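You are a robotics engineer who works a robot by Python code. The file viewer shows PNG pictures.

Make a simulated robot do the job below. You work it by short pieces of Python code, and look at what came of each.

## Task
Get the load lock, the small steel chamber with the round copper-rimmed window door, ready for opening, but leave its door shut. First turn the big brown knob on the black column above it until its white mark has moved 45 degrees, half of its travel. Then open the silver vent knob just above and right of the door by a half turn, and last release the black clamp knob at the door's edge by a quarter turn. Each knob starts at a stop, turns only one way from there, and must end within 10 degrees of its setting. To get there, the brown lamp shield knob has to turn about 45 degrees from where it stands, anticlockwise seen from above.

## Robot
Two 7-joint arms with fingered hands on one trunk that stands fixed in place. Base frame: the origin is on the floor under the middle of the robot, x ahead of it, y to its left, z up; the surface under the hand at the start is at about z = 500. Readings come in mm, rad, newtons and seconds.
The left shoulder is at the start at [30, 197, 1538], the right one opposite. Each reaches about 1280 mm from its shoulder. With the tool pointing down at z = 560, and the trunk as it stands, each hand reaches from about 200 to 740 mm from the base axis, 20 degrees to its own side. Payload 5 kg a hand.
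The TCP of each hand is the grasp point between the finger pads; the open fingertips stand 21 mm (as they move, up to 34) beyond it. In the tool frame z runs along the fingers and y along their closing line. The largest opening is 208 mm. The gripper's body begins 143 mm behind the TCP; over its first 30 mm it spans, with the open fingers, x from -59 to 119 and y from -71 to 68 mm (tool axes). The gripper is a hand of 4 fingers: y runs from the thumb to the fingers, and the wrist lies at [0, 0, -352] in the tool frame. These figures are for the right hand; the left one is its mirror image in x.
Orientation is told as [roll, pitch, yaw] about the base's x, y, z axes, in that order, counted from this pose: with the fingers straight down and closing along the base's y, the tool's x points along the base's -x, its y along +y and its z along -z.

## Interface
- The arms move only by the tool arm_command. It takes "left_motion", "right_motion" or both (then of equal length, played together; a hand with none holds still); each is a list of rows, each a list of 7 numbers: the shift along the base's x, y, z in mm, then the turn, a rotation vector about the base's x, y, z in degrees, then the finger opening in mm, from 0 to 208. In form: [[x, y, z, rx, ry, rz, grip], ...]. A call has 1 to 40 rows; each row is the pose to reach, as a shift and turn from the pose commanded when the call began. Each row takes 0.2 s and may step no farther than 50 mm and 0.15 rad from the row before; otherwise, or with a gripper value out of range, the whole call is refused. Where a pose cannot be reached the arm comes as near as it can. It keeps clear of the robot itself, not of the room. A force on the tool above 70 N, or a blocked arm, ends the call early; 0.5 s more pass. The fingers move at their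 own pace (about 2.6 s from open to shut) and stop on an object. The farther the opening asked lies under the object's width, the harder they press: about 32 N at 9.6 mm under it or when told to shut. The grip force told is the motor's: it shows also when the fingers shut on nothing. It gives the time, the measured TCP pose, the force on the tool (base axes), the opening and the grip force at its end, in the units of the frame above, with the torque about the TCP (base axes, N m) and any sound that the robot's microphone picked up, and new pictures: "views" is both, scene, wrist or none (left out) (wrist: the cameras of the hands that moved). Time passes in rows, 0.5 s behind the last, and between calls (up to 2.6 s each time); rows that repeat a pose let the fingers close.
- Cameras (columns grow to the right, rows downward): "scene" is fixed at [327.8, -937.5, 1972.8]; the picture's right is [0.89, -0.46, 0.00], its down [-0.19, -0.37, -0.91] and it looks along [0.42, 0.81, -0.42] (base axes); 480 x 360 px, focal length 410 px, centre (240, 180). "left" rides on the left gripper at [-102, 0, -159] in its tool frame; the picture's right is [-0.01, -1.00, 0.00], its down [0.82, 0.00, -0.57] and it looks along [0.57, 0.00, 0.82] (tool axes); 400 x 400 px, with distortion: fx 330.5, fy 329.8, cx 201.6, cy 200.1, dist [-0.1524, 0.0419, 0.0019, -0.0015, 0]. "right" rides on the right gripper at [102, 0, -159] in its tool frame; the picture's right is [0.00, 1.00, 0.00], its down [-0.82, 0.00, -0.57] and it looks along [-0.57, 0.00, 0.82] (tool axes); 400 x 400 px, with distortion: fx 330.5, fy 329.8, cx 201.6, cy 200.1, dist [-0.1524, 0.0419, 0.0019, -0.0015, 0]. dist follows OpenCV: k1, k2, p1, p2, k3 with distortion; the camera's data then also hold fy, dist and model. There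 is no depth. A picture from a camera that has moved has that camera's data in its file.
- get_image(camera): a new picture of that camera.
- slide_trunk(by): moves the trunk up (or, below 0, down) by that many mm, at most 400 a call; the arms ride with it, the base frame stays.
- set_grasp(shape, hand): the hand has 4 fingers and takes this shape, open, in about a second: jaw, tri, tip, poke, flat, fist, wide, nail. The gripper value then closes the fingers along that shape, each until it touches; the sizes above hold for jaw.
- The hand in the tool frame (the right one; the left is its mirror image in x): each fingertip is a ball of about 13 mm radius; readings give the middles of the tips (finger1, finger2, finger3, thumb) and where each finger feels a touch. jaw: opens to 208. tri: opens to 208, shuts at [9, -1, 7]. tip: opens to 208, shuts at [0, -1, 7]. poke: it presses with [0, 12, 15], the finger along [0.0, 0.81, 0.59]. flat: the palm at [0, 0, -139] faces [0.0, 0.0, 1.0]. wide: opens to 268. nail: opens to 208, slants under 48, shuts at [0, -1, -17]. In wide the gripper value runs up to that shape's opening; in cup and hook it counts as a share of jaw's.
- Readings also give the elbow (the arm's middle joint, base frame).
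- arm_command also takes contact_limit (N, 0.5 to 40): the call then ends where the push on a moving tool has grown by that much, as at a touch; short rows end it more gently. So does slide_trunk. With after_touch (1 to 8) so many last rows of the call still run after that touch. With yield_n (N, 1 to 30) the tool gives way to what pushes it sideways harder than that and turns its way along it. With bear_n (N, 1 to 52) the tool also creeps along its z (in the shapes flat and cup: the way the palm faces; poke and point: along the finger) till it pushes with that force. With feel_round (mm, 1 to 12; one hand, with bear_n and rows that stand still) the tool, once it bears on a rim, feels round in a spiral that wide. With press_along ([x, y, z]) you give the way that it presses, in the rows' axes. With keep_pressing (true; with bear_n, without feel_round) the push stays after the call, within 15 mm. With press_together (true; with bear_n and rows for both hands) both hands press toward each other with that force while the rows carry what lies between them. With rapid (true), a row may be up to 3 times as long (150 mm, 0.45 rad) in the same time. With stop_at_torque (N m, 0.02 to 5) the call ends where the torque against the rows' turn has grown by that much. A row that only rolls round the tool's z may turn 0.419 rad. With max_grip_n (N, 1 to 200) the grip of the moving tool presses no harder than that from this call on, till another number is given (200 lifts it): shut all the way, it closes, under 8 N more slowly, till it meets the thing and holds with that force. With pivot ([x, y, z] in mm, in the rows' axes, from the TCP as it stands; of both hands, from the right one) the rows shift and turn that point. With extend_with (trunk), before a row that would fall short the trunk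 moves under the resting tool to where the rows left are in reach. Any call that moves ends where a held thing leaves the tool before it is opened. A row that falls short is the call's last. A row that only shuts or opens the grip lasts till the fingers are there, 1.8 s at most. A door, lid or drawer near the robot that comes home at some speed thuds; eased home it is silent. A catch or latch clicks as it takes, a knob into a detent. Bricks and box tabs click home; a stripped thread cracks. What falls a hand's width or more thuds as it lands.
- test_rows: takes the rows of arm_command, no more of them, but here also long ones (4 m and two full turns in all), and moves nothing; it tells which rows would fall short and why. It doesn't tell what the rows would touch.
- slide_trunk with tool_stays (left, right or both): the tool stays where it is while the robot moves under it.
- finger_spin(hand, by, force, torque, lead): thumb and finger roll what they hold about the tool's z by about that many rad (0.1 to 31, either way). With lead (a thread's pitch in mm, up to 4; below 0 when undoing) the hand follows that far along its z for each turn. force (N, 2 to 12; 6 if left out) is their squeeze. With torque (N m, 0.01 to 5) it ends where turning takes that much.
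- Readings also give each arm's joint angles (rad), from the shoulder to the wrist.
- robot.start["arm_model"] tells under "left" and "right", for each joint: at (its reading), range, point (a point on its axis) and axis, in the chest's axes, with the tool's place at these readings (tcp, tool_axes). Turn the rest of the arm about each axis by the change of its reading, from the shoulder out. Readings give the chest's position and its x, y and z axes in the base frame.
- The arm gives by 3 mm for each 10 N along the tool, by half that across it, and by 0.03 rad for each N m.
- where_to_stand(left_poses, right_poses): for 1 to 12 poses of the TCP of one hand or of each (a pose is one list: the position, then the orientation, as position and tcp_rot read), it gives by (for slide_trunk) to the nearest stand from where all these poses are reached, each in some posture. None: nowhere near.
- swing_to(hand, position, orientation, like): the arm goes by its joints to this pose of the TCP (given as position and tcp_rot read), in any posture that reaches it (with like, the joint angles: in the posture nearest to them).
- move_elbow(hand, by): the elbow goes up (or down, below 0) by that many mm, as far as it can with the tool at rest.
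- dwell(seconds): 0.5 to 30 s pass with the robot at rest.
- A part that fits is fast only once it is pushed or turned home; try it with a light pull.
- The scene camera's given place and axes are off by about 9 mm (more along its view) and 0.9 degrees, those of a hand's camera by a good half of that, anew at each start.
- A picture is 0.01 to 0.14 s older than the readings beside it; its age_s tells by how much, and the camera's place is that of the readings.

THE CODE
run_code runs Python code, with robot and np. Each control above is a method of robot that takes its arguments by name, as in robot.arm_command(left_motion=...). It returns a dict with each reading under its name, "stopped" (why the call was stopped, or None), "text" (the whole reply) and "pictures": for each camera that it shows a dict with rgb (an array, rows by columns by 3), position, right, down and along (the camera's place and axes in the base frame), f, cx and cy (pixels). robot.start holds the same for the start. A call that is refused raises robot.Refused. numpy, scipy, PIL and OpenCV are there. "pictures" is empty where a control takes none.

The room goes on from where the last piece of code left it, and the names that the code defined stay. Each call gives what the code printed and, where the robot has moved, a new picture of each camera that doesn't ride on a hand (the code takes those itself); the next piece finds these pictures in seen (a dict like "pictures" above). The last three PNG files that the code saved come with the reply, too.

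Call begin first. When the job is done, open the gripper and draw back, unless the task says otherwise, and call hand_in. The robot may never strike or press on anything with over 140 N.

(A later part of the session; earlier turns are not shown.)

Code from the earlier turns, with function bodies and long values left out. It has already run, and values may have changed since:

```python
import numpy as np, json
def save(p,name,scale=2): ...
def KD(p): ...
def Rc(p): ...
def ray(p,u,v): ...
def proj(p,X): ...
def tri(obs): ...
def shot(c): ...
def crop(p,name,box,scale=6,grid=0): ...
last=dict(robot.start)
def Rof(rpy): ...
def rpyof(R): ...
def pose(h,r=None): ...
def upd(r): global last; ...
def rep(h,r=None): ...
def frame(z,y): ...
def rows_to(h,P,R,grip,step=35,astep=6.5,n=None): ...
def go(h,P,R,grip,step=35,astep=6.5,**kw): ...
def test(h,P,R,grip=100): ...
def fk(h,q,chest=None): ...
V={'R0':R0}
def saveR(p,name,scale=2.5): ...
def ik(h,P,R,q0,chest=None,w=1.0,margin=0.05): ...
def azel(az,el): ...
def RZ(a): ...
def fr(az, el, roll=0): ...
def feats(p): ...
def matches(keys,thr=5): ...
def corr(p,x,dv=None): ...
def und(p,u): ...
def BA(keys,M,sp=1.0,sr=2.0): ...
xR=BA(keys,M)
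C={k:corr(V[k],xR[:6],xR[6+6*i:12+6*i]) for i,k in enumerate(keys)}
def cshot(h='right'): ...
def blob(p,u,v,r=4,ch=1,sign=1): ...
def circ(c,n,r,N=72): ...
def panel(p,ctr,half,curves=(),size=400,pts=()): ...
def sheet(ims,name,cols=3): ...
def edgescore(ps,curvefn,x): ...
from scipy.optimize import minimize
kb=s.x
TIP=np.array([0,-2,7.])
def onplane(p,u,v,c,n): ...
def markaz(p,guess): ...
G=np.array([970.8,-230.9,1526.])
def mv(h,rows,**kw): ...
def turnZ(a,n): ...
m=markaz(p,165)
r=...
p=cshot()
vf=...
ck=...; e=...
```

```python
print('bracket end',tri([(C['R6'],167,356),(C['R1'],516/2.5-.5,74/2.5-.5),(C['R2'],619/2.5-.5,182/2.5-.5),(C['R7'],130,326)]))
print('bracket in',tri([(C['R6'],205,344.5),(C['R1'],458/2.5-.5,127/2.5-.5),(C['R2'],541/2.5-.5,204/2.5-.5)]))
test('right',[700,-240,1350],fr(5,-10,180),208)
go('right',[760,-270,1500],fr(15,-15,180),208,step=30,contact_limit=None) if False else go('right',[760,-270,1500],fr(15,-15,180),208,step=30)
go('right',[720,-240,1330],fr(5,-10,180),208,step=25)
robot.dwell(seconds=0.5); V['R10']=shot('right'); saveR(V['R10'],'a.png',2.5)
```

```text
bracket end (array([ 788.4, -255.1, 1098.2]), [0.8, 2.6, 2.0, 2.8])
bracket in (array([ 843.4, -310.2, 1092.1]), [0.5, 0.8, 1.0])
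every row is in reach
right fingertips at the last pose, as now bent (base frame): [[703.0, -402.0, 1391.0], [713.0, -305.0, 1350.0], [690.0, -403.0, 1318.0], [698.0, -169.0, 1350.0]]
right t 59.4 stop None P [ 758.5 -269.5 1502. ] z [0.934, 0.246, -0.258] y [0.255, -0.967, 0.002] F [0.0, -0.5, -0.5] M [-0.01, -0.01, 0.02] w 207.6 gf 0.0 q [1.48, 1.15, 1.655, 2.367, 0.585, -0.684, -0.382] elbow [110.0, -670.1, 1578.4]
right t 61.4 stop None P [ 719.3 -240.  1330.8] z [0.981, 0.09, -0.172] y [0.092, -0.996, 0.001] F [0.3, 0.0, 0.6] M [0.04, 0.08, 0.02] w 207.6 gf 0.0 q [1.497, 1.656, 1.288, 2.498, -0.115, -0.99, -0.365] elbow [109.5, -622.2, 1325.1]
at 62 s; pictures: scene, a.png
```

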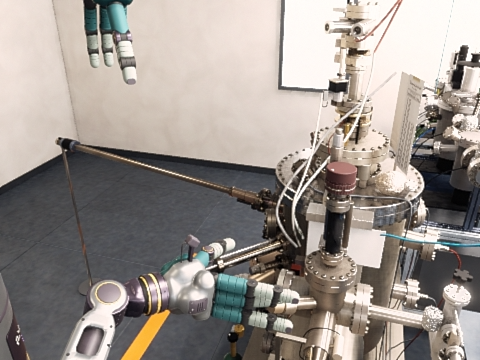

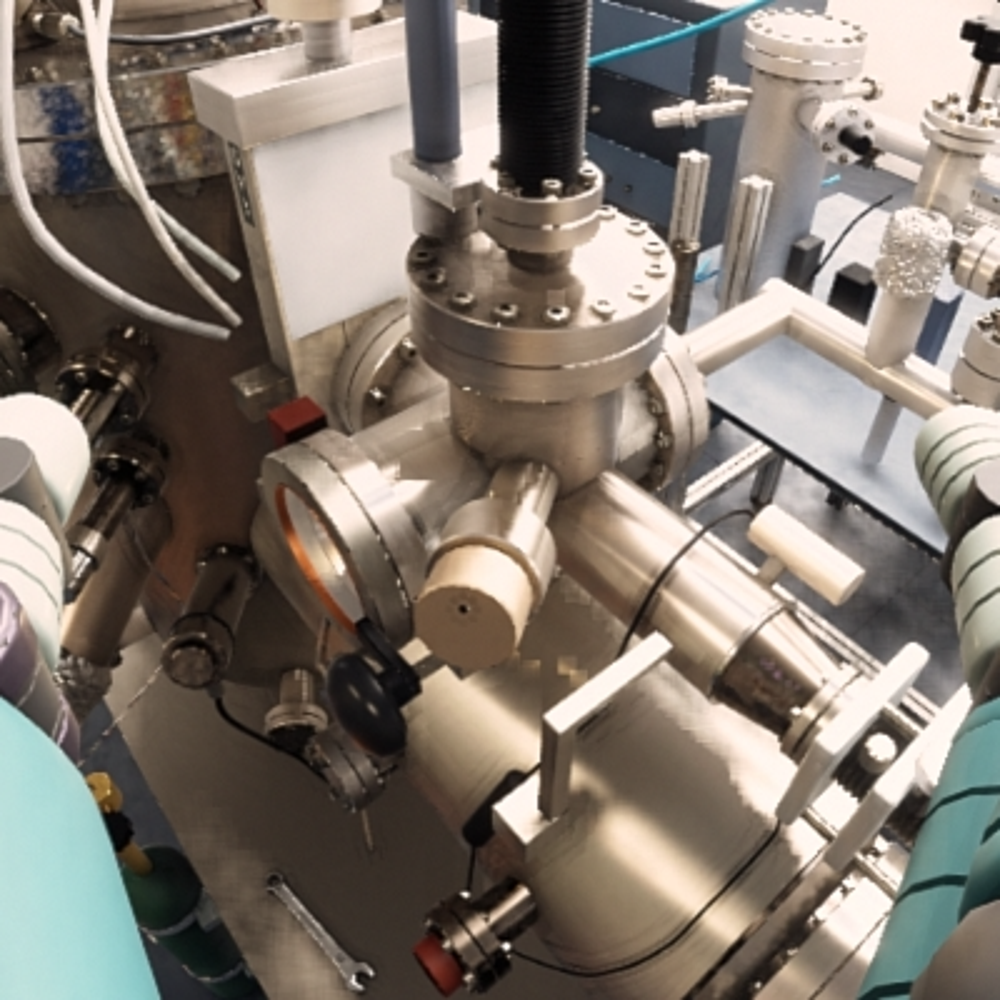

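```python
test('right',[750,-130,1300],fr(-30,-8,180),208)
go('right',[750,-130,1310],fr(-30,-8,180),208,step=25)
robot.dwell(seconds=0.5); V['R11']=shot('right'); saveR(V['R11'],'a.png',2.5)
test('right',[780,-90,1290],fr(-55,-8,180),208)
```

```text
every row is in reach
right fingertips at the last pose, as now bent (base frame): [[660.0, -265.0, 1337.0], [699.0, -235.0, 1297.0], [651.0, -259.0, 1264.0], [816.0, -29.0, 1298.0]]
right t 63.6 stop None P [ 750.2 -127.3 1308.3] z [0.852, -0.502, -0.145] y [-0.508, -0.861, -0.002] F [0.1, 0.2, -0.1] M [0.03, -0.01, 0.01] w 207.7 gf 0.0 q [0.764, 2.009, 1.223, 2.157, -0.583, -2.023, -0.291] elbow [364.6, -374.4, 1245.3]
right hand would fall short: row 1, 2, 3, 4 (row 1: joint 2, 6 at its end (1 is at the shoulder); short by 8.0 mm and 0.07 rad; another posture of the arm reaches the last pose; with extend_with the robot looks for a place from which the rows are in reach)
right fingertips at the last pose, as now bent (base frame): [[642.0, -177.0, 1329.0], [690.0, -167.0, 1289.0], [636.0, -169.0, 1256.0], [881.0, -28.0, 1289.0]]
at 64 s; pictures: scene, a.png
```

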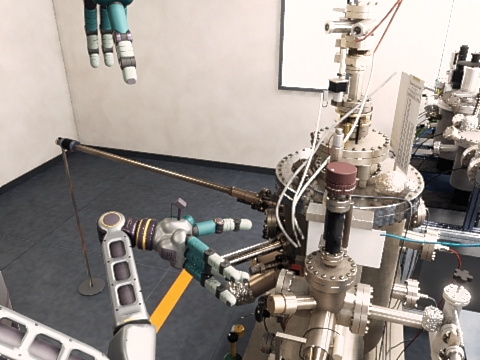

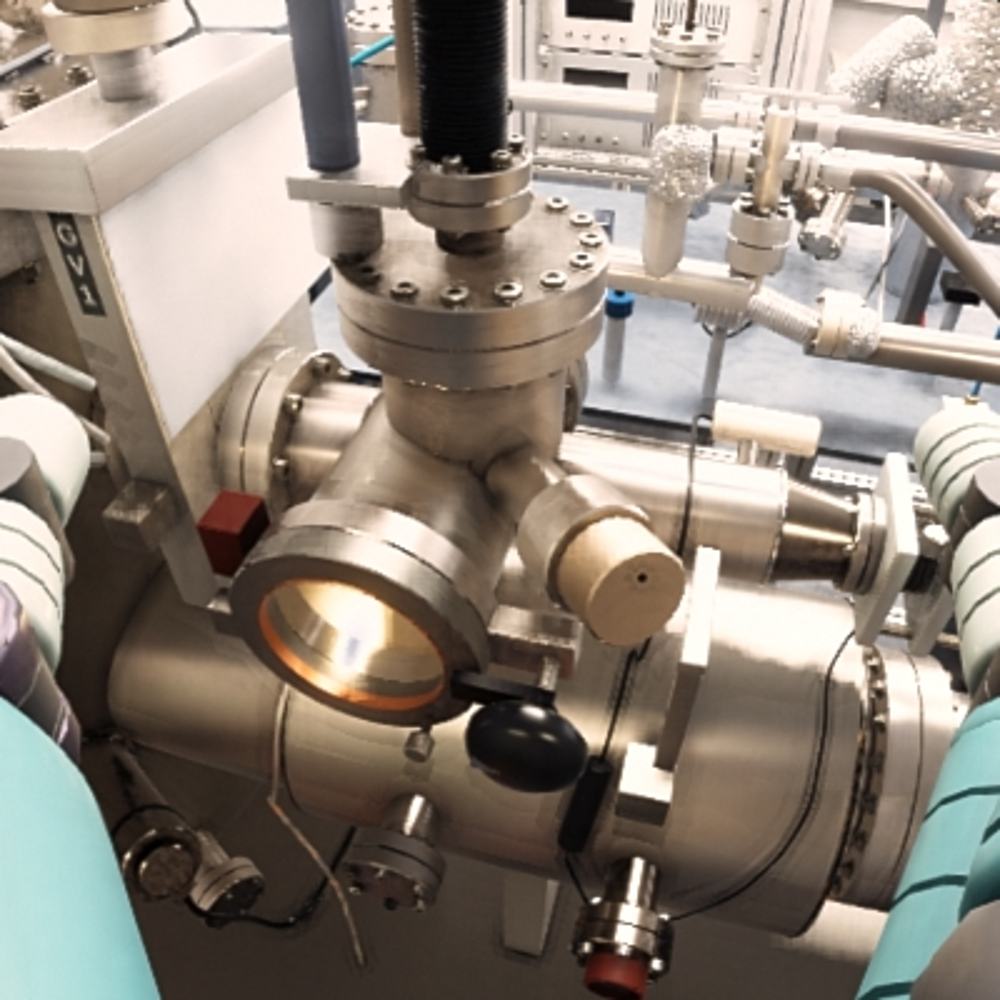

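```python
go('right',[730,-230,1320],fr(0,-10,180),208,step=25)
go('right',[760,-290,1300],fr(35,-10,180),208,step=25)
robot.dwell(seconds=0.5); V['R12']=shot('right'); saveR(V['R12'],'a.png',2.5)
keys=['R%d'%i for i in range(13)]
M=matches(keys); print(len(M))
xR=BA(keys,M)
C={k:corr(V[k],xR[:6],xR[6+6*i:12+6*i]) for i,k in enumerate(keys)}
sheet([panel(C[k],vf+[20,10,-25],95,size=600,pts=[vf,ck]) for k in ['R10','R11','R12']],'b.png')
```

```text
right t 66.4 stop None P [ 730.3 -232.7 1319.7] z [0.984, 0.011, -0.176] y [0.012, -1.0, 0.001] F [0.1, 0.5, -0.2] M [-0.01, 0.0, -0.01] w 207.7 gf 0.1 q [1.36, 1.555, 1.185, 2.478, -0.22, -1.176, -0.159] elbow [170.9, -626.8, 1369.8]
right t 68.0 stop None P [ 760.3 -290.6 1301.7] z [0.8, 0.575, -0.172] y [0.583, -0.813, -0.008] F [0.3, -1.5, 0.1] M [-0.01, 0.0, -0.02] w 207.7 gf 0.1 q [1.557, 1.37, 1.29, 2.033, -0.225, 0.101, -0.049] elbow [75.8, -665.4, 1455.1]
R0 R1 184; R0 R2 57; R0 R3 29; R0 R4 43; R0 R5 101; R0 R6 57; R0 R8 65; R0 R9 19; R0 R10 27; R1 R2 59; R1 R3 34; R1 R4 38; R1 R5 123; R1 R6 65; R1 R7 11; R1 R8 115; R1 R9 28; R1 R10 17; R1 R12 9; R2 R3 115; R2 R4 40; R2 R5 32; R2 R6 291; R2 R7 27; R2 R8 50; R2 R9 51; R2 R10 12; R2 R12 41; R3 R4 81; R3 R5 44; R3 R6 107; R3 R8 42; R3 R9 24; R3 R10 14; R3 R12 18; R4 R5 129; R4 R6 42; R4 R7 9; R4 R8 167; R5 R6 52; R5 R8 151; R5 R9 10; R5 R10 12; R6 R7 27; R6 R8 67; R6 R9 96; R6 R10 20; R6 R12 24; R7 R8 17; R7 R9 36; R8 R9 31; R8 R10 38; R8 R12 10; R9 R10 13; R9 R12 15; R10 R11 13; R10 R12 31; 3168
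mount [ 1.4  0.2 -2.7  2.7  3.8 10.3] sd [0.3 0.4 1.1 0.6 0.6 1.4] med err 0.3207423907564986 before 1.3627460293389349
[[ 0.2 -0.5  0.2 -0.9 -1.   0.6]
 [ 0.6 -0.4  0.4  1.5 -0.2  0.1]
 [-1.4  0.3  0.4  0.7 -0.7  2.3]
 [-0.8 -1.1  1.  -1.   0.7  0.8]
 [ 0.2  0.7 -0.1  0.9  1.8 -3. ]
 [ 0.9  0.3  0.1  0.5 -0.4 -1. ]
 [ 0.9  1.2  0.1 -0.1 -0.3  0.7]
 [-0.2 -0.1 -1.7  0.9 -0.5 -4.3]
 [ 0.5 -0.9  0.4 -0.9  0.1 -0. ]
 [ 0.4  1.1 -2.  -0.9 -2.  -0.5]
 [-0.9 -0.5  1.   0.1  0.3  2.3]
 [-0.2  0.8 -0.7  1.   2.5  0.1]
 [-0.1 -0.9  0.8 -1.8 -0.1  2.6]]
at 68 s; pictures: scene, a.png, b.png
```

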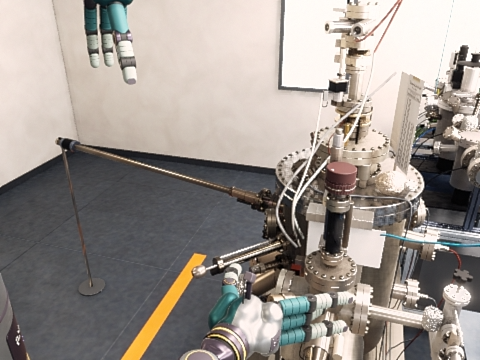

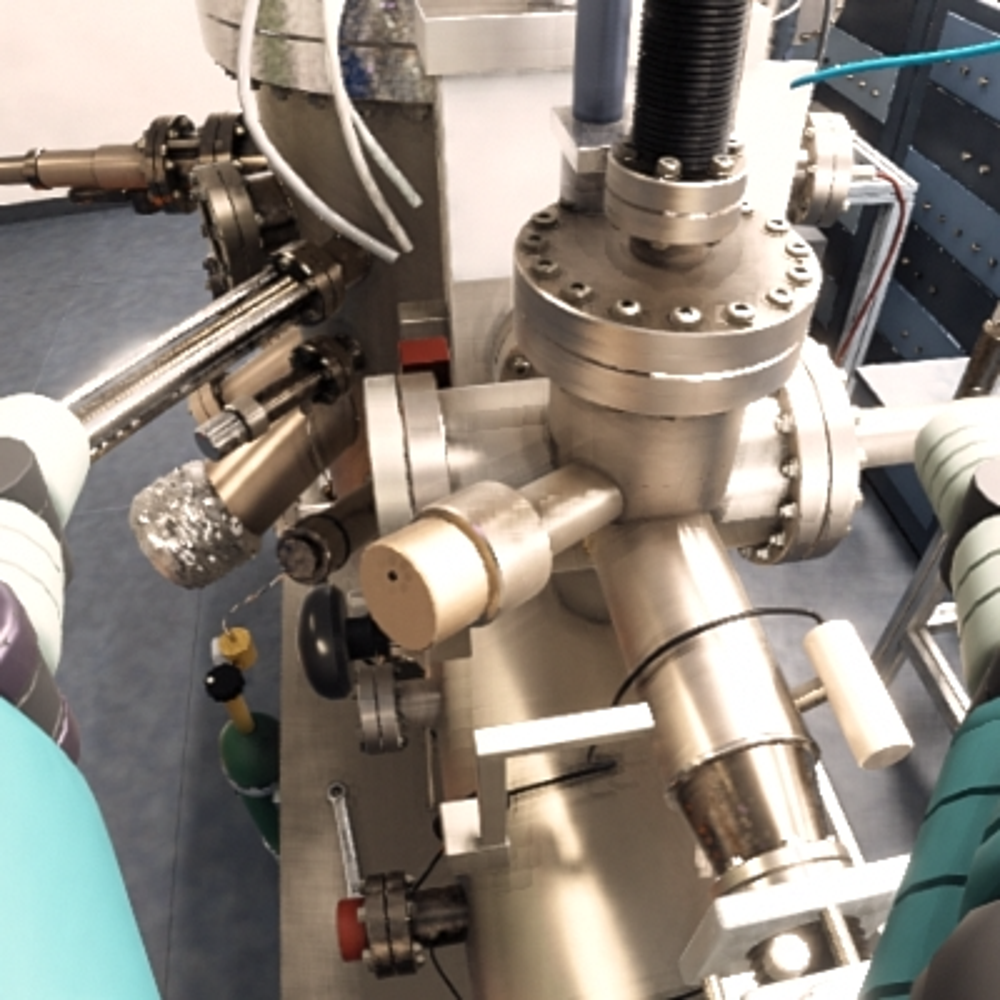

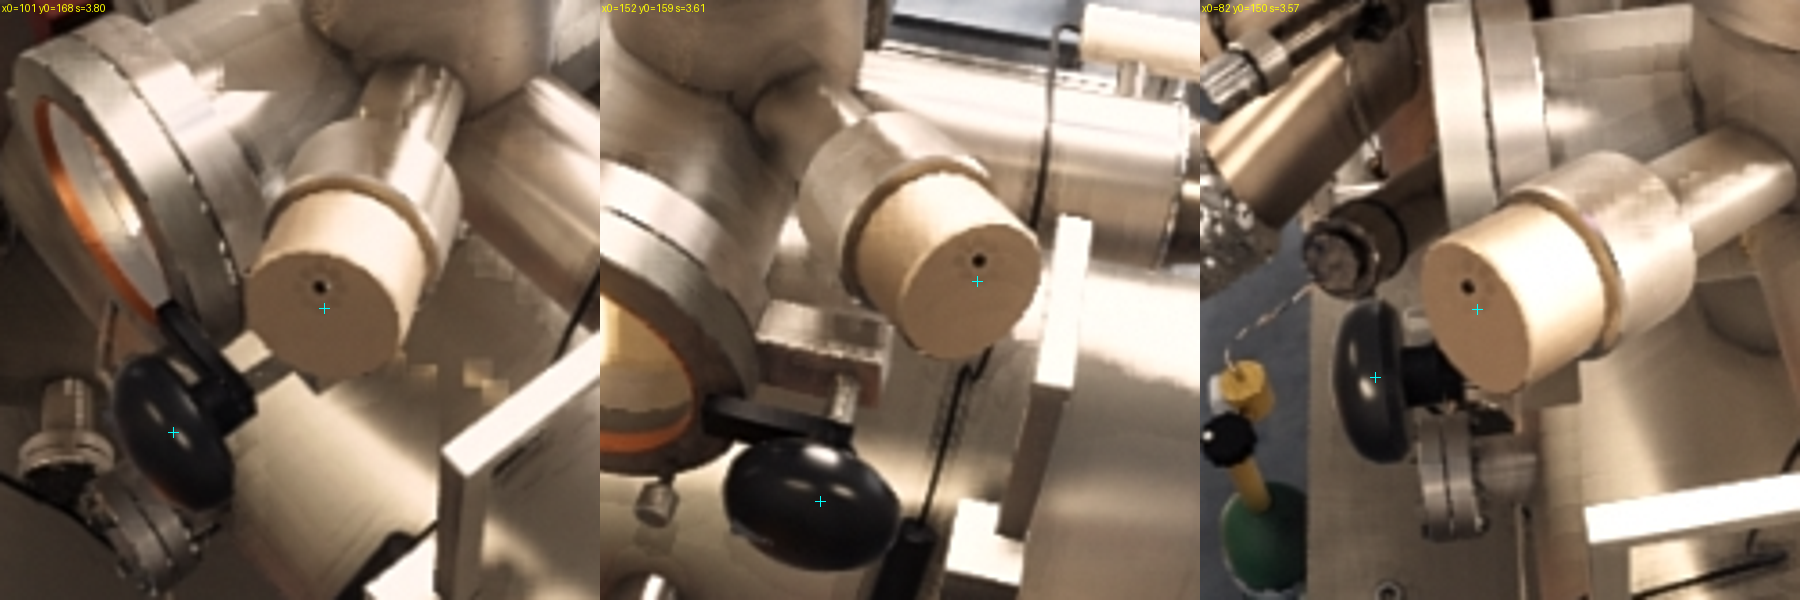

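```python
def pp(k,X,Y,x0,y0,s): return (C[k],X/s+x0-.5,Y/s+y0-.5)
A=lambda X,Y:pp('R10',X,Y,101,168,3.80); B=lambda X,Y:pp('R11',X-600,Y,152,159,3.61); D=lambda X,Y:pp('R12',X-1200,Y,82,150,3.57)
dot,e=tri([A(320,287),B(979,261),D(1468,287)]);print('dot',dot,e)
fc,e=tri([A(323,315),B(971,292),D(1477,317)]);print('face',fc,e)
ck,e=tri([A(173,432),B(811,505),D(1370,383)]);print('clamp',ck,e)
print('br corner1',tri([A(444,455),B(1036,385),D(1587,511)]))
print('br corner2',tri([A(466,475),B(1073,388),D(1591,537)]))
print('bar end',tri([A(160,308),B(707,400)]))
ps=[C[k] for k in ['R10','R11','R12','R6','R8','R9','R2']]
def nm(f,x0,st):
    x0=np.array(x0,float); s=minimize(f,x0,method='Nelder-Mead',options=dict(initial_simplex=x0+np.vstack([np.zeros(len(x0)),np.diag(st)]),maxiter=3000,xatol=.01,fatol=1e-4)); return s.x,s.fun
vx,f=nm(lambda x:edgescore(ps,lambda x:circ(x[:3],azel(x[3],x[4]),x[5]),x),[*fc,175,12,23],[1,1,1,3,3,1]); print(vx,f)
# tube root for the axis
root,e=tri([A(412,98),B(805,110),D(1755,165)]);print('root',root,e, (fc-root)/np.linalg.norm(fc-root)*100)
n=azel(vx[3],vx[4])
sheet([panel(C[k],vf+[30,0,-5],75,[circ(vx[:3],n,vx[5],40),circ(vx[:3]-28*n,n,vx[5],40),circ(vx[:3]-62*n,n,28,40),circ(vx[:3]-120*n,n,16,40)],size=500,pts=[vx[:3],dot]) for k in ['R10','R11','R12','R7','R8','R9']],'b.png')
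```

```text
dot [ 790.4 -213.7 1180.4] [0.5, 0.2, 0.4]
face [ 791.7 -213.8 1165.4] [0.5, 0.2, 0.2]
clamp [ 788.6 -159.8 1094. ] [1.5, 1.1, 2.1]
br corner1 (array([ 791.1, -251.1, 1093.3]), [0.6, 0.3, 0.3])
br corner2 (array([ 782.1, -259. , 1097.5]), [0.4, 0.8, 0.6])
bar end (array([ 836.3, -146.7, 1101.2]), [1.0, 1.0])
[ 790.2 -213.5 1166.3  174.2   15.2   23. ] -44.423675255441594
root [ 918.3 -230.6 1133.5] [1.6, 1.6, 1.8] [-96.2  12.7  24.2]
at 68 s; pictures: b.png
```

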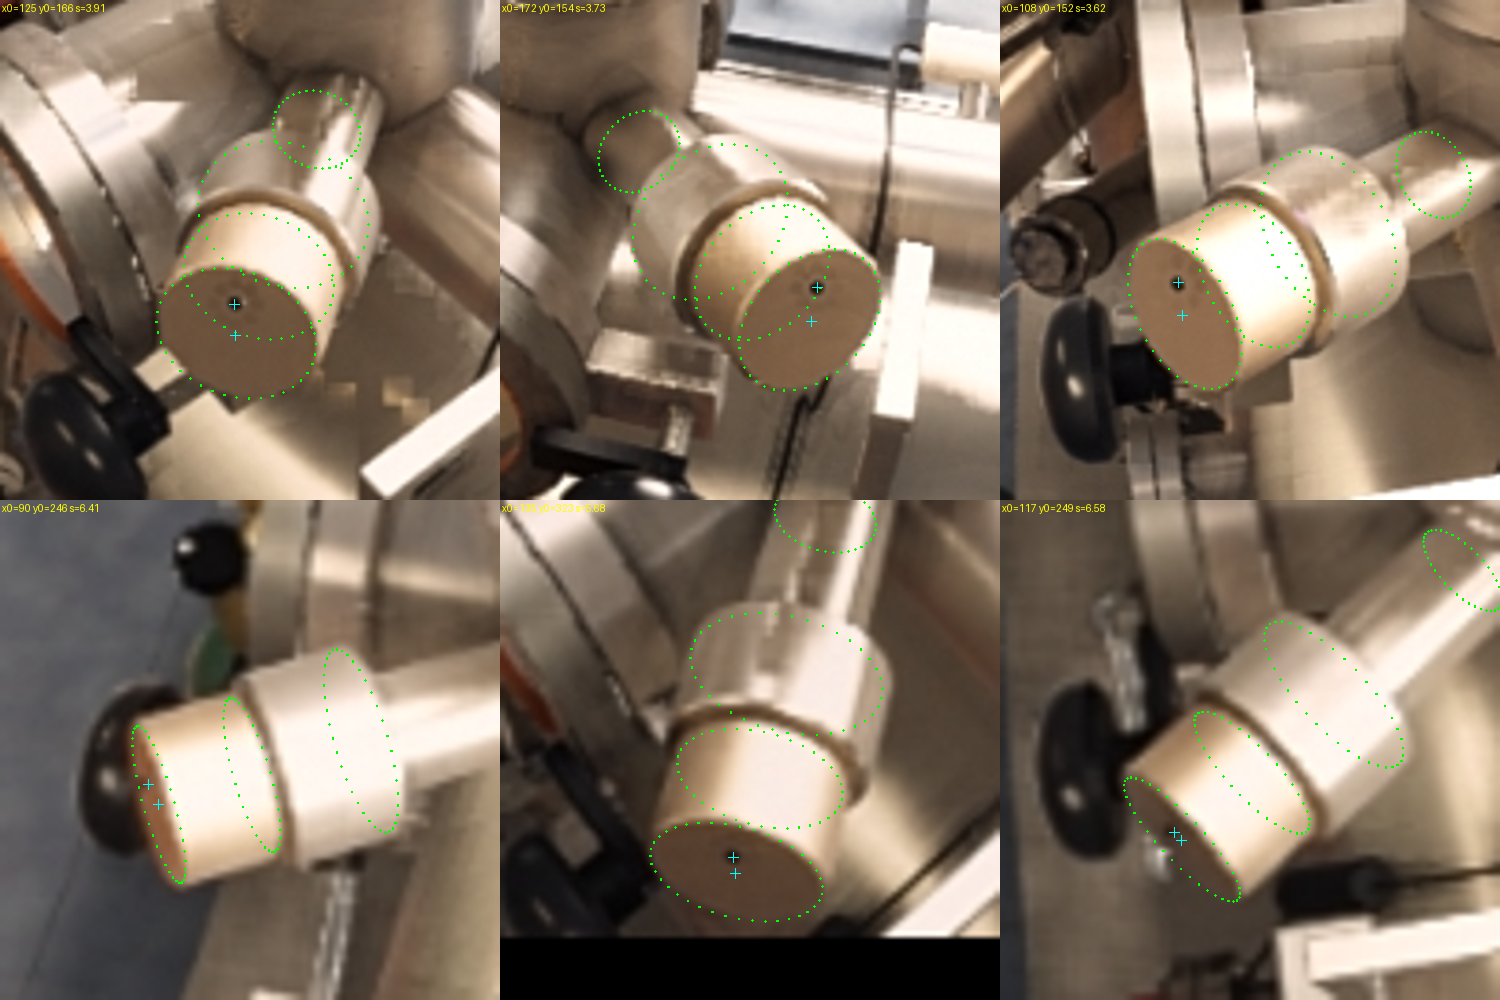

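```python
def sil(p,c,n,r,s0,s1,N=12):
    out=[]
    for s in np.linspace(s0,s1,N):
        X=c-s*n; v=X-p['position']; v-=n*(v@n); dd=np.linalg.norm(v); v/=dd; w=np.cross(n,v)
        a=r/dd
        for sg in(1,-1): out.append(X+r*(sg*w*np.sqrt(1-a*a)-a*v))
    return np.array(out)
def vmodel(p,x):
    c=x[:3];n=azel(x[3],x[4])
    return np.vstack([circ(c,n,x[5],40),sil(p,c,n,x[5],2,26),sil(p,c,n,x[6],35,62),sil(p,c,n,x[7],90,120)])
ps=[C[k] for k in ['R10','R11','R12','R6','R7','R8','R9','R2','R1']]
best=None
for az0 in(169,171,173):
    x,f=nm(lambda x:sum(edgescore([p],lambda x:vmodel(p,x),x) for p in ps),[*vx[:3],az0,14.5,23,29,16],[.7,.7,.7,1,1,.5,1,1]); print(np.round(x,1),f)
    if best is None or f<best[1]: best=(x,f)
vx=best[0]; n=azel(vx[3],vx[4])
sheet([panel(C[k],vf+[30,0,-5],75,[vmodel(C[k],vx)],size=500,pts=[vx[:3],dot]) for k in ['R10','R11','R12','R7','R8','R9']],'b.png')
```

```text
[ 790.2 -212.9 1166.5  169.7   14.8   24.3   27.1   12.9] -52.89535044952459
[ 789.8 -213.5 1166.5  172.9   14.6   24.1   29.1   17.9] -56.495130578603806
[ 789.8 -213.5 1166.5  172.9   14.5   24.1   29.1   17.9] -56.495339575092046
at 68 s; pictures: b.png
```

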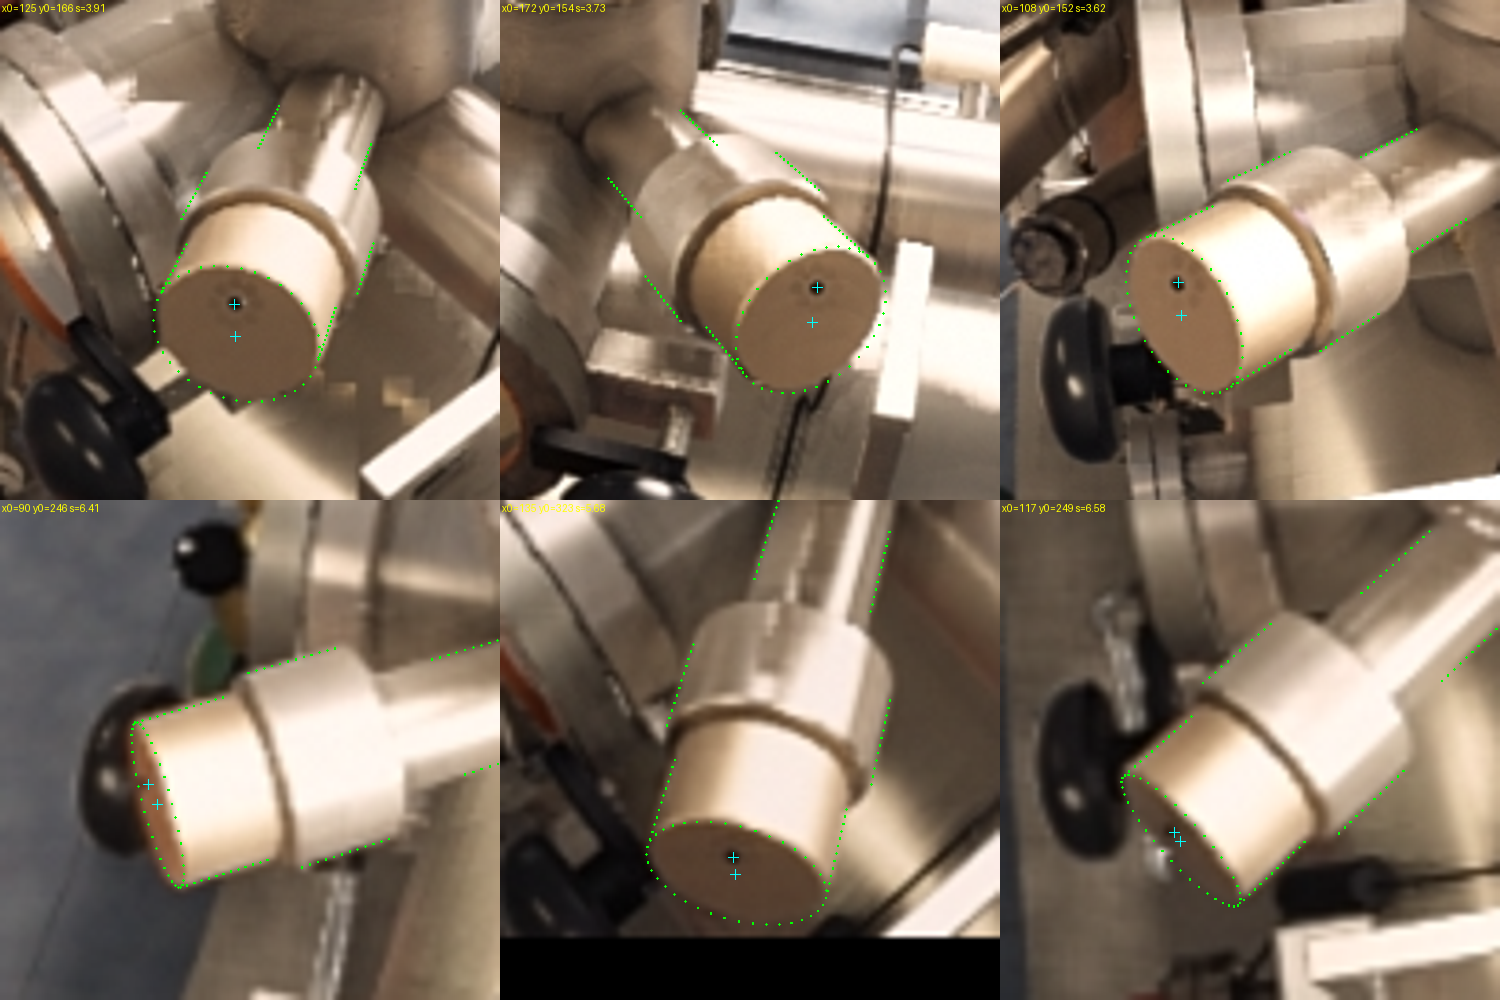

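```python
def toolpt(u,v,xp):
    p=dict(V['R9']); p['position']=np.array([102,0,-159.]); p['right']=np.array([0,1,0.]); p['down']=np.array([-.82,0,-.572]); p['along']=np.array([-.572,0,.82])
    p=corr(p,xR[:6]); return onplane(p,u,v,[xp,0,0],np.array([1.,0,0]))
print('thumb hub',toolpt(50,187.5,16),'outer',toolpt(21,187,16),'tip',toolpt(88,178,0), toolpt(110,180,0),toolpt(88,157,0))
print('finger hub',toolpt(364,189.5,13),'outer',toolpt(388,190,13),'tip',toolpt(310,178,0),toolpt(291,180,0))
print('thumb mid',toolpt(30,240,0),toolpt(0,215,0),'finger mid',toolpt(375,235,0))
n=azel(172.7,14.5); VF=np.array([789.9,-213.5,1166.5])
def vR(roll): return frame(-n,-np.cross(n,[0,0,1.])*1.0)@RZ(roll)
print(vR(0).round(2).tolist(), fr(-7.3,-14.5,180).round(2).tolist())
VG=VF-13*n
for ch in (0,100,-100):
  chest=np.array(last['chest position'])+[0,0,ch]
  for back in (90,0):
    for roll in (215,155):
        R=fr(-7.3,-14.5,roll); q,e,ea=ik('right',VG-R@TIP+back*n,R,last['right_joint angles'],chest)
        print(ch,back,roll,np.round(q,2).tolist(),round(e,1),fk('right',q,chest)[2][3])
```

```text
thumb hub [ 16.  -75.1 -27. ] outer [ 16.  -91.1 -26.7] tip [  0.  -69.    8.4] [  0.  -54.6   6.2] [  0.  -77.3  36.1]
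finger hub [ 13.   85.8 -21.2] outer [ 13.   99.6 -21.2] tip [ 0.  67.4 11.1] [ 0.  54.8  8.3]
thumb mid [  0.  -81.1 -48.7] [   0.  -107.1  -29.6] finger mid [  0.   87.  -42.5]
[[0.25, -0.13, 0.96], [-0.03, -0.99, -0.12], [0.97, 0.0, -0.25]] [[0.25, -0.13, 0.96], [-0.03, -0.99, -0.12], [0.97, 0.0, -0.25]]
0 90 215 [1.45, 2.01, 1.04, 2.36, -0.48, -1.25, 0.21] 0.0 [ 117.2 -514.1 1183.3]
0 90 155 [1.32, 1.81, 0.97, 2.37, -0.45, -1.36, -0.61] 0.0 [ 179.7 -561.6 1257.4]
0 0 215 [1.34, 2.01, 1.15, 2.15, -0.42, -1.14, 0.25] 0.0 [ 168.6 -504.3 1191. ]
0 0 155 [1.2, 1.77, 1.03, 2.16, -0.38, -1.25, -0.52] 0.0 [ 231.7 -553.9 1281. ]
100 90 215 [1.49, 2.01, 0.89, 2.19, -0.65, -1.13, 0.41] 0.0 [  99.8 -513.  1278.6]
100 90 155 [1.46, 1.98, 0.88, 2.2, -0.65, -1.16, -0.6] 0.0 [ 113.3 -522.7 1290.2]
100 0 215 [1.34, 2.01, 1.0, 1.99, -0.59, -1.05, 0.46] 0.0 [ 161.8 -502.  1286.4]
100 0 155 [1.3, 1.95, 0.97, 1.99, -0.58, -1.09, -0.52] 0.0 [ 180.6 -515.5 1306.5]
-100 90 215 [1.35, 2.01, 1.25, 2.49, -0.29, -1.41, 0.05] 0.0 [ 162.8 -509.1 1093.1]
-100 90 155 [1.16, 1.57, 1.08, 2.49, -0.21, -1.54, -0.5] 0.0 [ 256.8 -590.5 1271.3]
-100 0 215 [1.26, 1.96, 1.31, 2.28, -0.24, -1.28, 0.13] 0.0 [ 206.8 -513.5 1117.6]
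-100 0 155 [1.1, 1.55, 1.1, 2.28, -0.17, -1.38, -0.45] 0.0 [ 283.8 -579.8 1286.2]
at 68 s; pictures: none, as the robot has not moved
```

```python
Q=lambda k,X,Y:(C[k],X/2.5-.5,Y/2.5-.5)
print('plate1 near top',tri([Q('R10',828,748),Q('R11',903,552),Q('R12',716,908)]))
print('plate1 near bot',tri([Q('R10',783,820),Q('R11',865,642),Q('R12',683,975)]))
paths=[]
for roll in (210,195,180,165,150):
    R=fr(-7.3,-14.5,roll); P=VG-R@TIP
    for t in ([37,162,-18],[-37,162,-18],[37,127,5],[-37,127,5],[0,-48,6]):
        paths.append(P+R@np.array(t,float))
paths=np.array(paths); print(paths[:5])
sheet([panel(C[k],vf+[0,-50,-30],200,size=600,pts=paths) for k in ['R10','R12','R2']],'b.png')
```

```text
plate1 near top (array([ 768.5, -378.5, 1127.4]), [3.1, 1.7, 2.0])
plate1 near bot (array([ 766.6, -379.4, 1050.5]), [0.8, 1.3, 1.4])
[[ 745.6 -369.7 1121.1]
 [ 734.4 -330.9 1059.1]
 [ 775.9 -343.  1132.3]
 [ 764.6 -304.2 1070.3]
 [ 812.2 -176.2 1185.8]]
at 68 s; pictures: b.png
```

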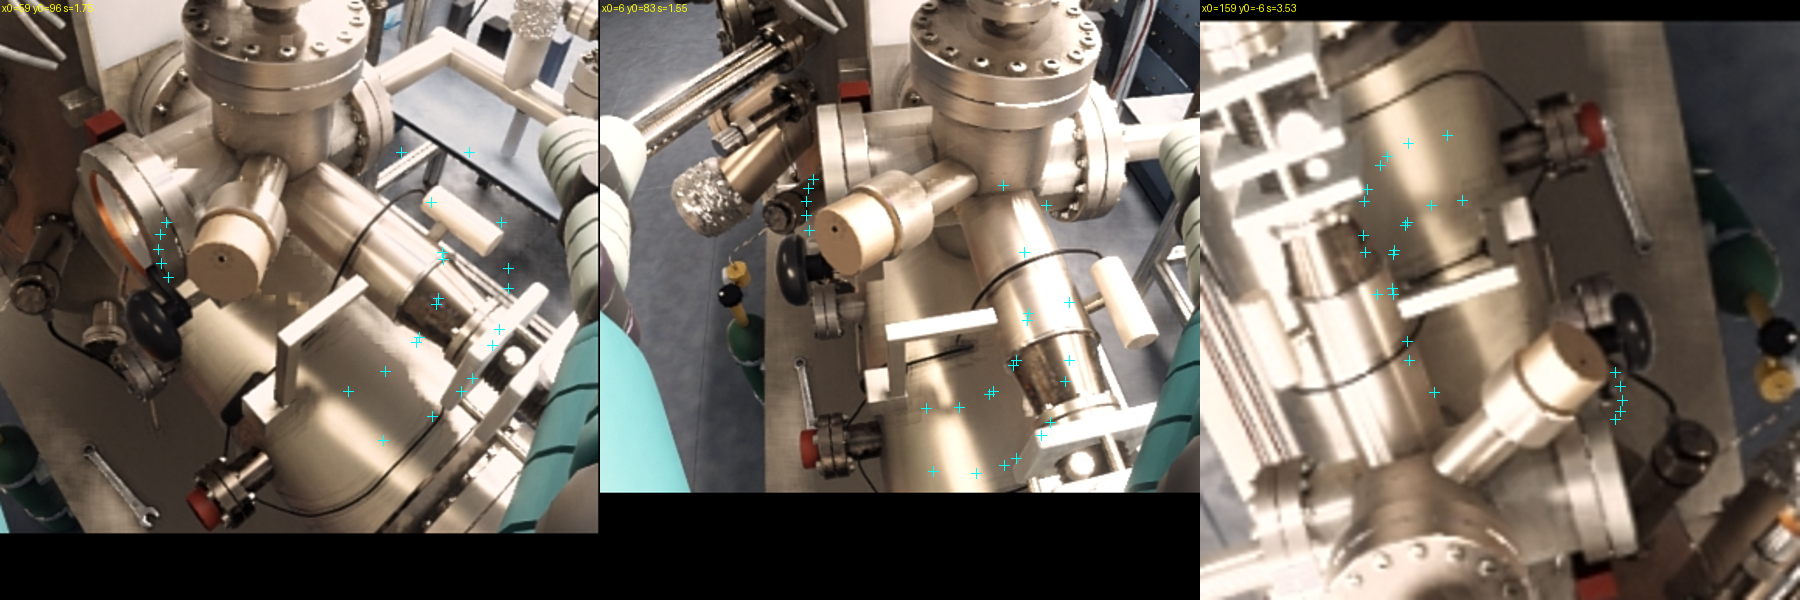

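```python
go('right',[730,-360,1400],fr(45,-15,180),208,step=30)
go('right',[740,-440,1500],fr(55,-20,180),208,step=30)
print(Rof([0,0,0]).round(2).tolist(), fr(0,-89.99,0).round(2).tolist())
test('left',[720,40,1560],fr(-15,-45,0),208)
q=np.array(last['left_joint angles'])
for P,R in [([720,40,1560],fr(-15,-45,0)),([720,-100,1330],fr(-25,-15,0)),(VG+90*n,fr(-7.3,-14.5,45)),(VG,fr(-7.3,-14.5,45)),(VG,fr(-7.3,-14.5,-15))]:
    q,e,ea=ik('left',np.array(P),R,q); print(np.round(q,2).tolist(),round(e,1),fk('left',q)[2][3])
```

```text
right t 70.0 stop None P [ 730.6 -359.3 1396.8] z [0.696, 0.671, -0.257] y [0.695, -0.719, 0.005] F [-0.2, -0.2, -0.1] M [-0.02, 0.02, 0.0] w 207.7 gf 0.0 q [1.613, 1.114, 1.407, 1.909, -0.129, 0.471, 0.052] elbow [55.1, -674.9, 1577.7]
right t 71.5 stop None P [ 740.3 -440.4 1501.9] z [0.529, 0.775, -0.346] y [0.826, -0.564, -0.002] F [0.8, -0.6, 0.6] M [0.01, 0.05, 0.09] w 207.7 gf 0.1 q [1.477, 0.956, 1.422, 1.489, -0.089, 1.005, 0.12] elbow [110.6, -655.0, 1654.7]
[[-1.0, 0.0, 0.0], [0.0, 1.0, 0.0], [0.0, 0.0, -1.0]] [[-1.0, 0.0, 0.0], [0.0, 1.0, 0.0], [-0.0, 0.0, -1.0]]
every row is in reach
left fingertips at the last pose, as now bent (base frame): [[779.0, 147.0, 1582.0], [754.0, 154.0, 1556.0], [729.0, 161.0, 1530.0], [692.0, -74.0, 1558.0]]
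[-0.46, 0.14, -0.09, 2.1, -1.01, 0.37, 2.42] 0.0 [ 131.7  311.  1991.5]
[-0.63, 0.9, -0.38, 2.38, -0.06, -1.28, 1.54] 0.0 [ 364.7   75.2 1861.3]
[-0.94, 1.38, -0.3, 2.03, 0.69, -1.27, 0.82] 0.0 [ 324.5 -142.5 1714.1]
[-0.85, 1.43, -0.35, 1.82, 0.63, -1.14, 0.77] 0.0 [ 357.6 -128.  1679.9]
[-0.57, 1.38, -0.05, 1.82, 0.51, -1.31, 1.55] 0.0 [ 434.7  -29.4 1670.7]
at 71 s; pictures: scene
```

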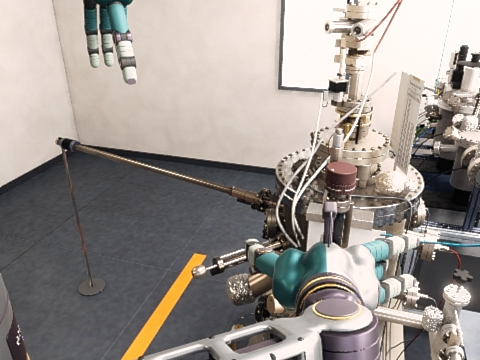

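```python
go('left',[720,40,1560],fr(-15,-45,0),208,step=30)
test('left',[760,-20,1430],fr(-40,-15,0),208)
go('left',[760,-20,1430],fr(-40,-15,0),208,step=25); robot.dwell(seconds=0.5); V['L0']=shot('left')
test('left',[770,-70,1300],fr(-45,-10,0),208)
saveR(V['L0'],'a.png',2)
```

```text
left t 74.9 stop None P [ 717.3   42.1 1562.3] z [0.684, -0.185, -0.706] y [0.259, 0.966, -0.003] F [-0.3, 0.4, -0.5] M [-0.05, 0.0, 0.01] w 207.8 gf 0.1 q [-0.452, 0.124, -0.08, 2.112, -1.002, 0.37, 2.403] elbow [120.6, 318.4, 1992.0]
every row is in reach
left fingertips at the last pose, as now bent (base frame): [[850.0, 59.0, 1464.0], [842.0, 65.0, 1428.0], [835.0, 71.0, 1392.0], [689.0, -115.0, 1428.0]]
left t 78.8 stop None P [ 762.9  -19.1 1430.4] z [0.74, -0.621, -0.26] y [0.643, 0.766, -0.0] F [-0.2, 0.0, -0.9] M [0.01, -0.01, -0.04] w 207.8 gf 0.0 q [-0.679, 0.709, -0.826, 2.276, -0.798, -1.166, 1.927] elbow [309.0, 138.3, 1925.6]
every row is in reach
left fingertips at the last pose, as now bent (base frame): [[861.0, 2.0, 1335.0], [856.0, 7.0, 1298.0], [852.0, 11.0, 1262.0], [688.0, -159.0, 1298.0]]
at 79 s; pictures: scene, a.png
```

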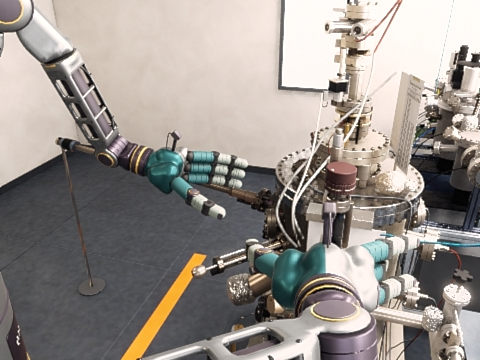

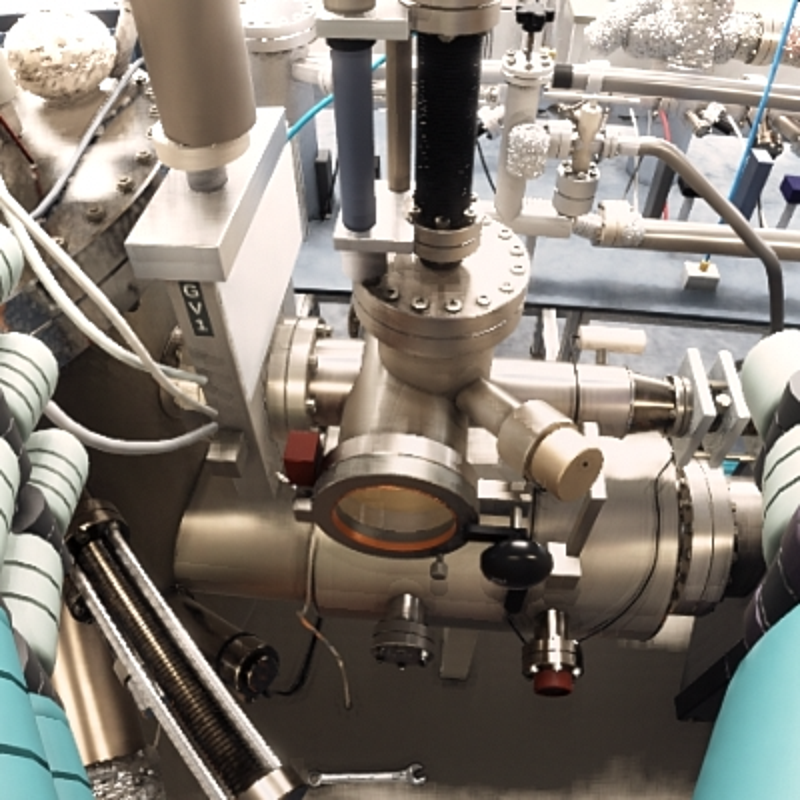

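```python
go('left',[740,-90,1290],fr(-47,-8,0),208,step=25); robot.dwell(seconds=0.5); V['L1']=shot('left')
go('left',[690,-180,1290],fr(-15,-12,0),208,step=25); robot.dwell(seconds=0.5); V['L2']=shot('left')
go('left',[680,-190,1290],fr(-10,-25,45),208,step=25); robot.dwell(seconds=0.5); V['L3']=shot('left')
saveR(V['L1'],'a.png',2.5);saveR(V['L2'],'b.png',2);saveR(V['L3'],'c.png',2)
```

```text
left t 81.4 stop None P [ 739.4  -90.4 1289.1] z [0.678, -0.722, -0.14] y [0.729, 0.684, 0.001] F [-0.1, 0.1, -0.1] M [0.02, 0.02, 0.03] w 207.8 gf 0.0 q [-0.487, 1.108, -0.627, 2.173, -0.675, -1.557, 1.738] elbow [434.7, 84.0, 1772.7]
left t 84.0 stop None P [ 689.  -181.4 1290.5] z [0.943, -0.257, -0.21] y [0.263, 0.965, 0.003] F [-0.3, -0.9, -0.3] M [-0.01, 0.0, -0.03] w 207.9 gf 0.0 q [-0.801, 1.114, -0.216, 2.286, 0.433, -1.417, 1.51] elbow [344.9, -37.6, 1808.8]
left t 86.5 stop None P [ 679.  -188.9 1289.5] z [0.893, -0.158, -0.421] y [0.415, 0.649, 0.637] F [-0.5, -0.5, -0.2] M [0.01, 0.0, 0.0] w 207.9 gf 0.0 q [-1.082, 1.019, -0.408, 2.258, 0.634, -0.941, 0.785] elbow [244.4, -78.9, 1870.3]
at 87 s; pictures: scene, a.png, b.png, c.png
```

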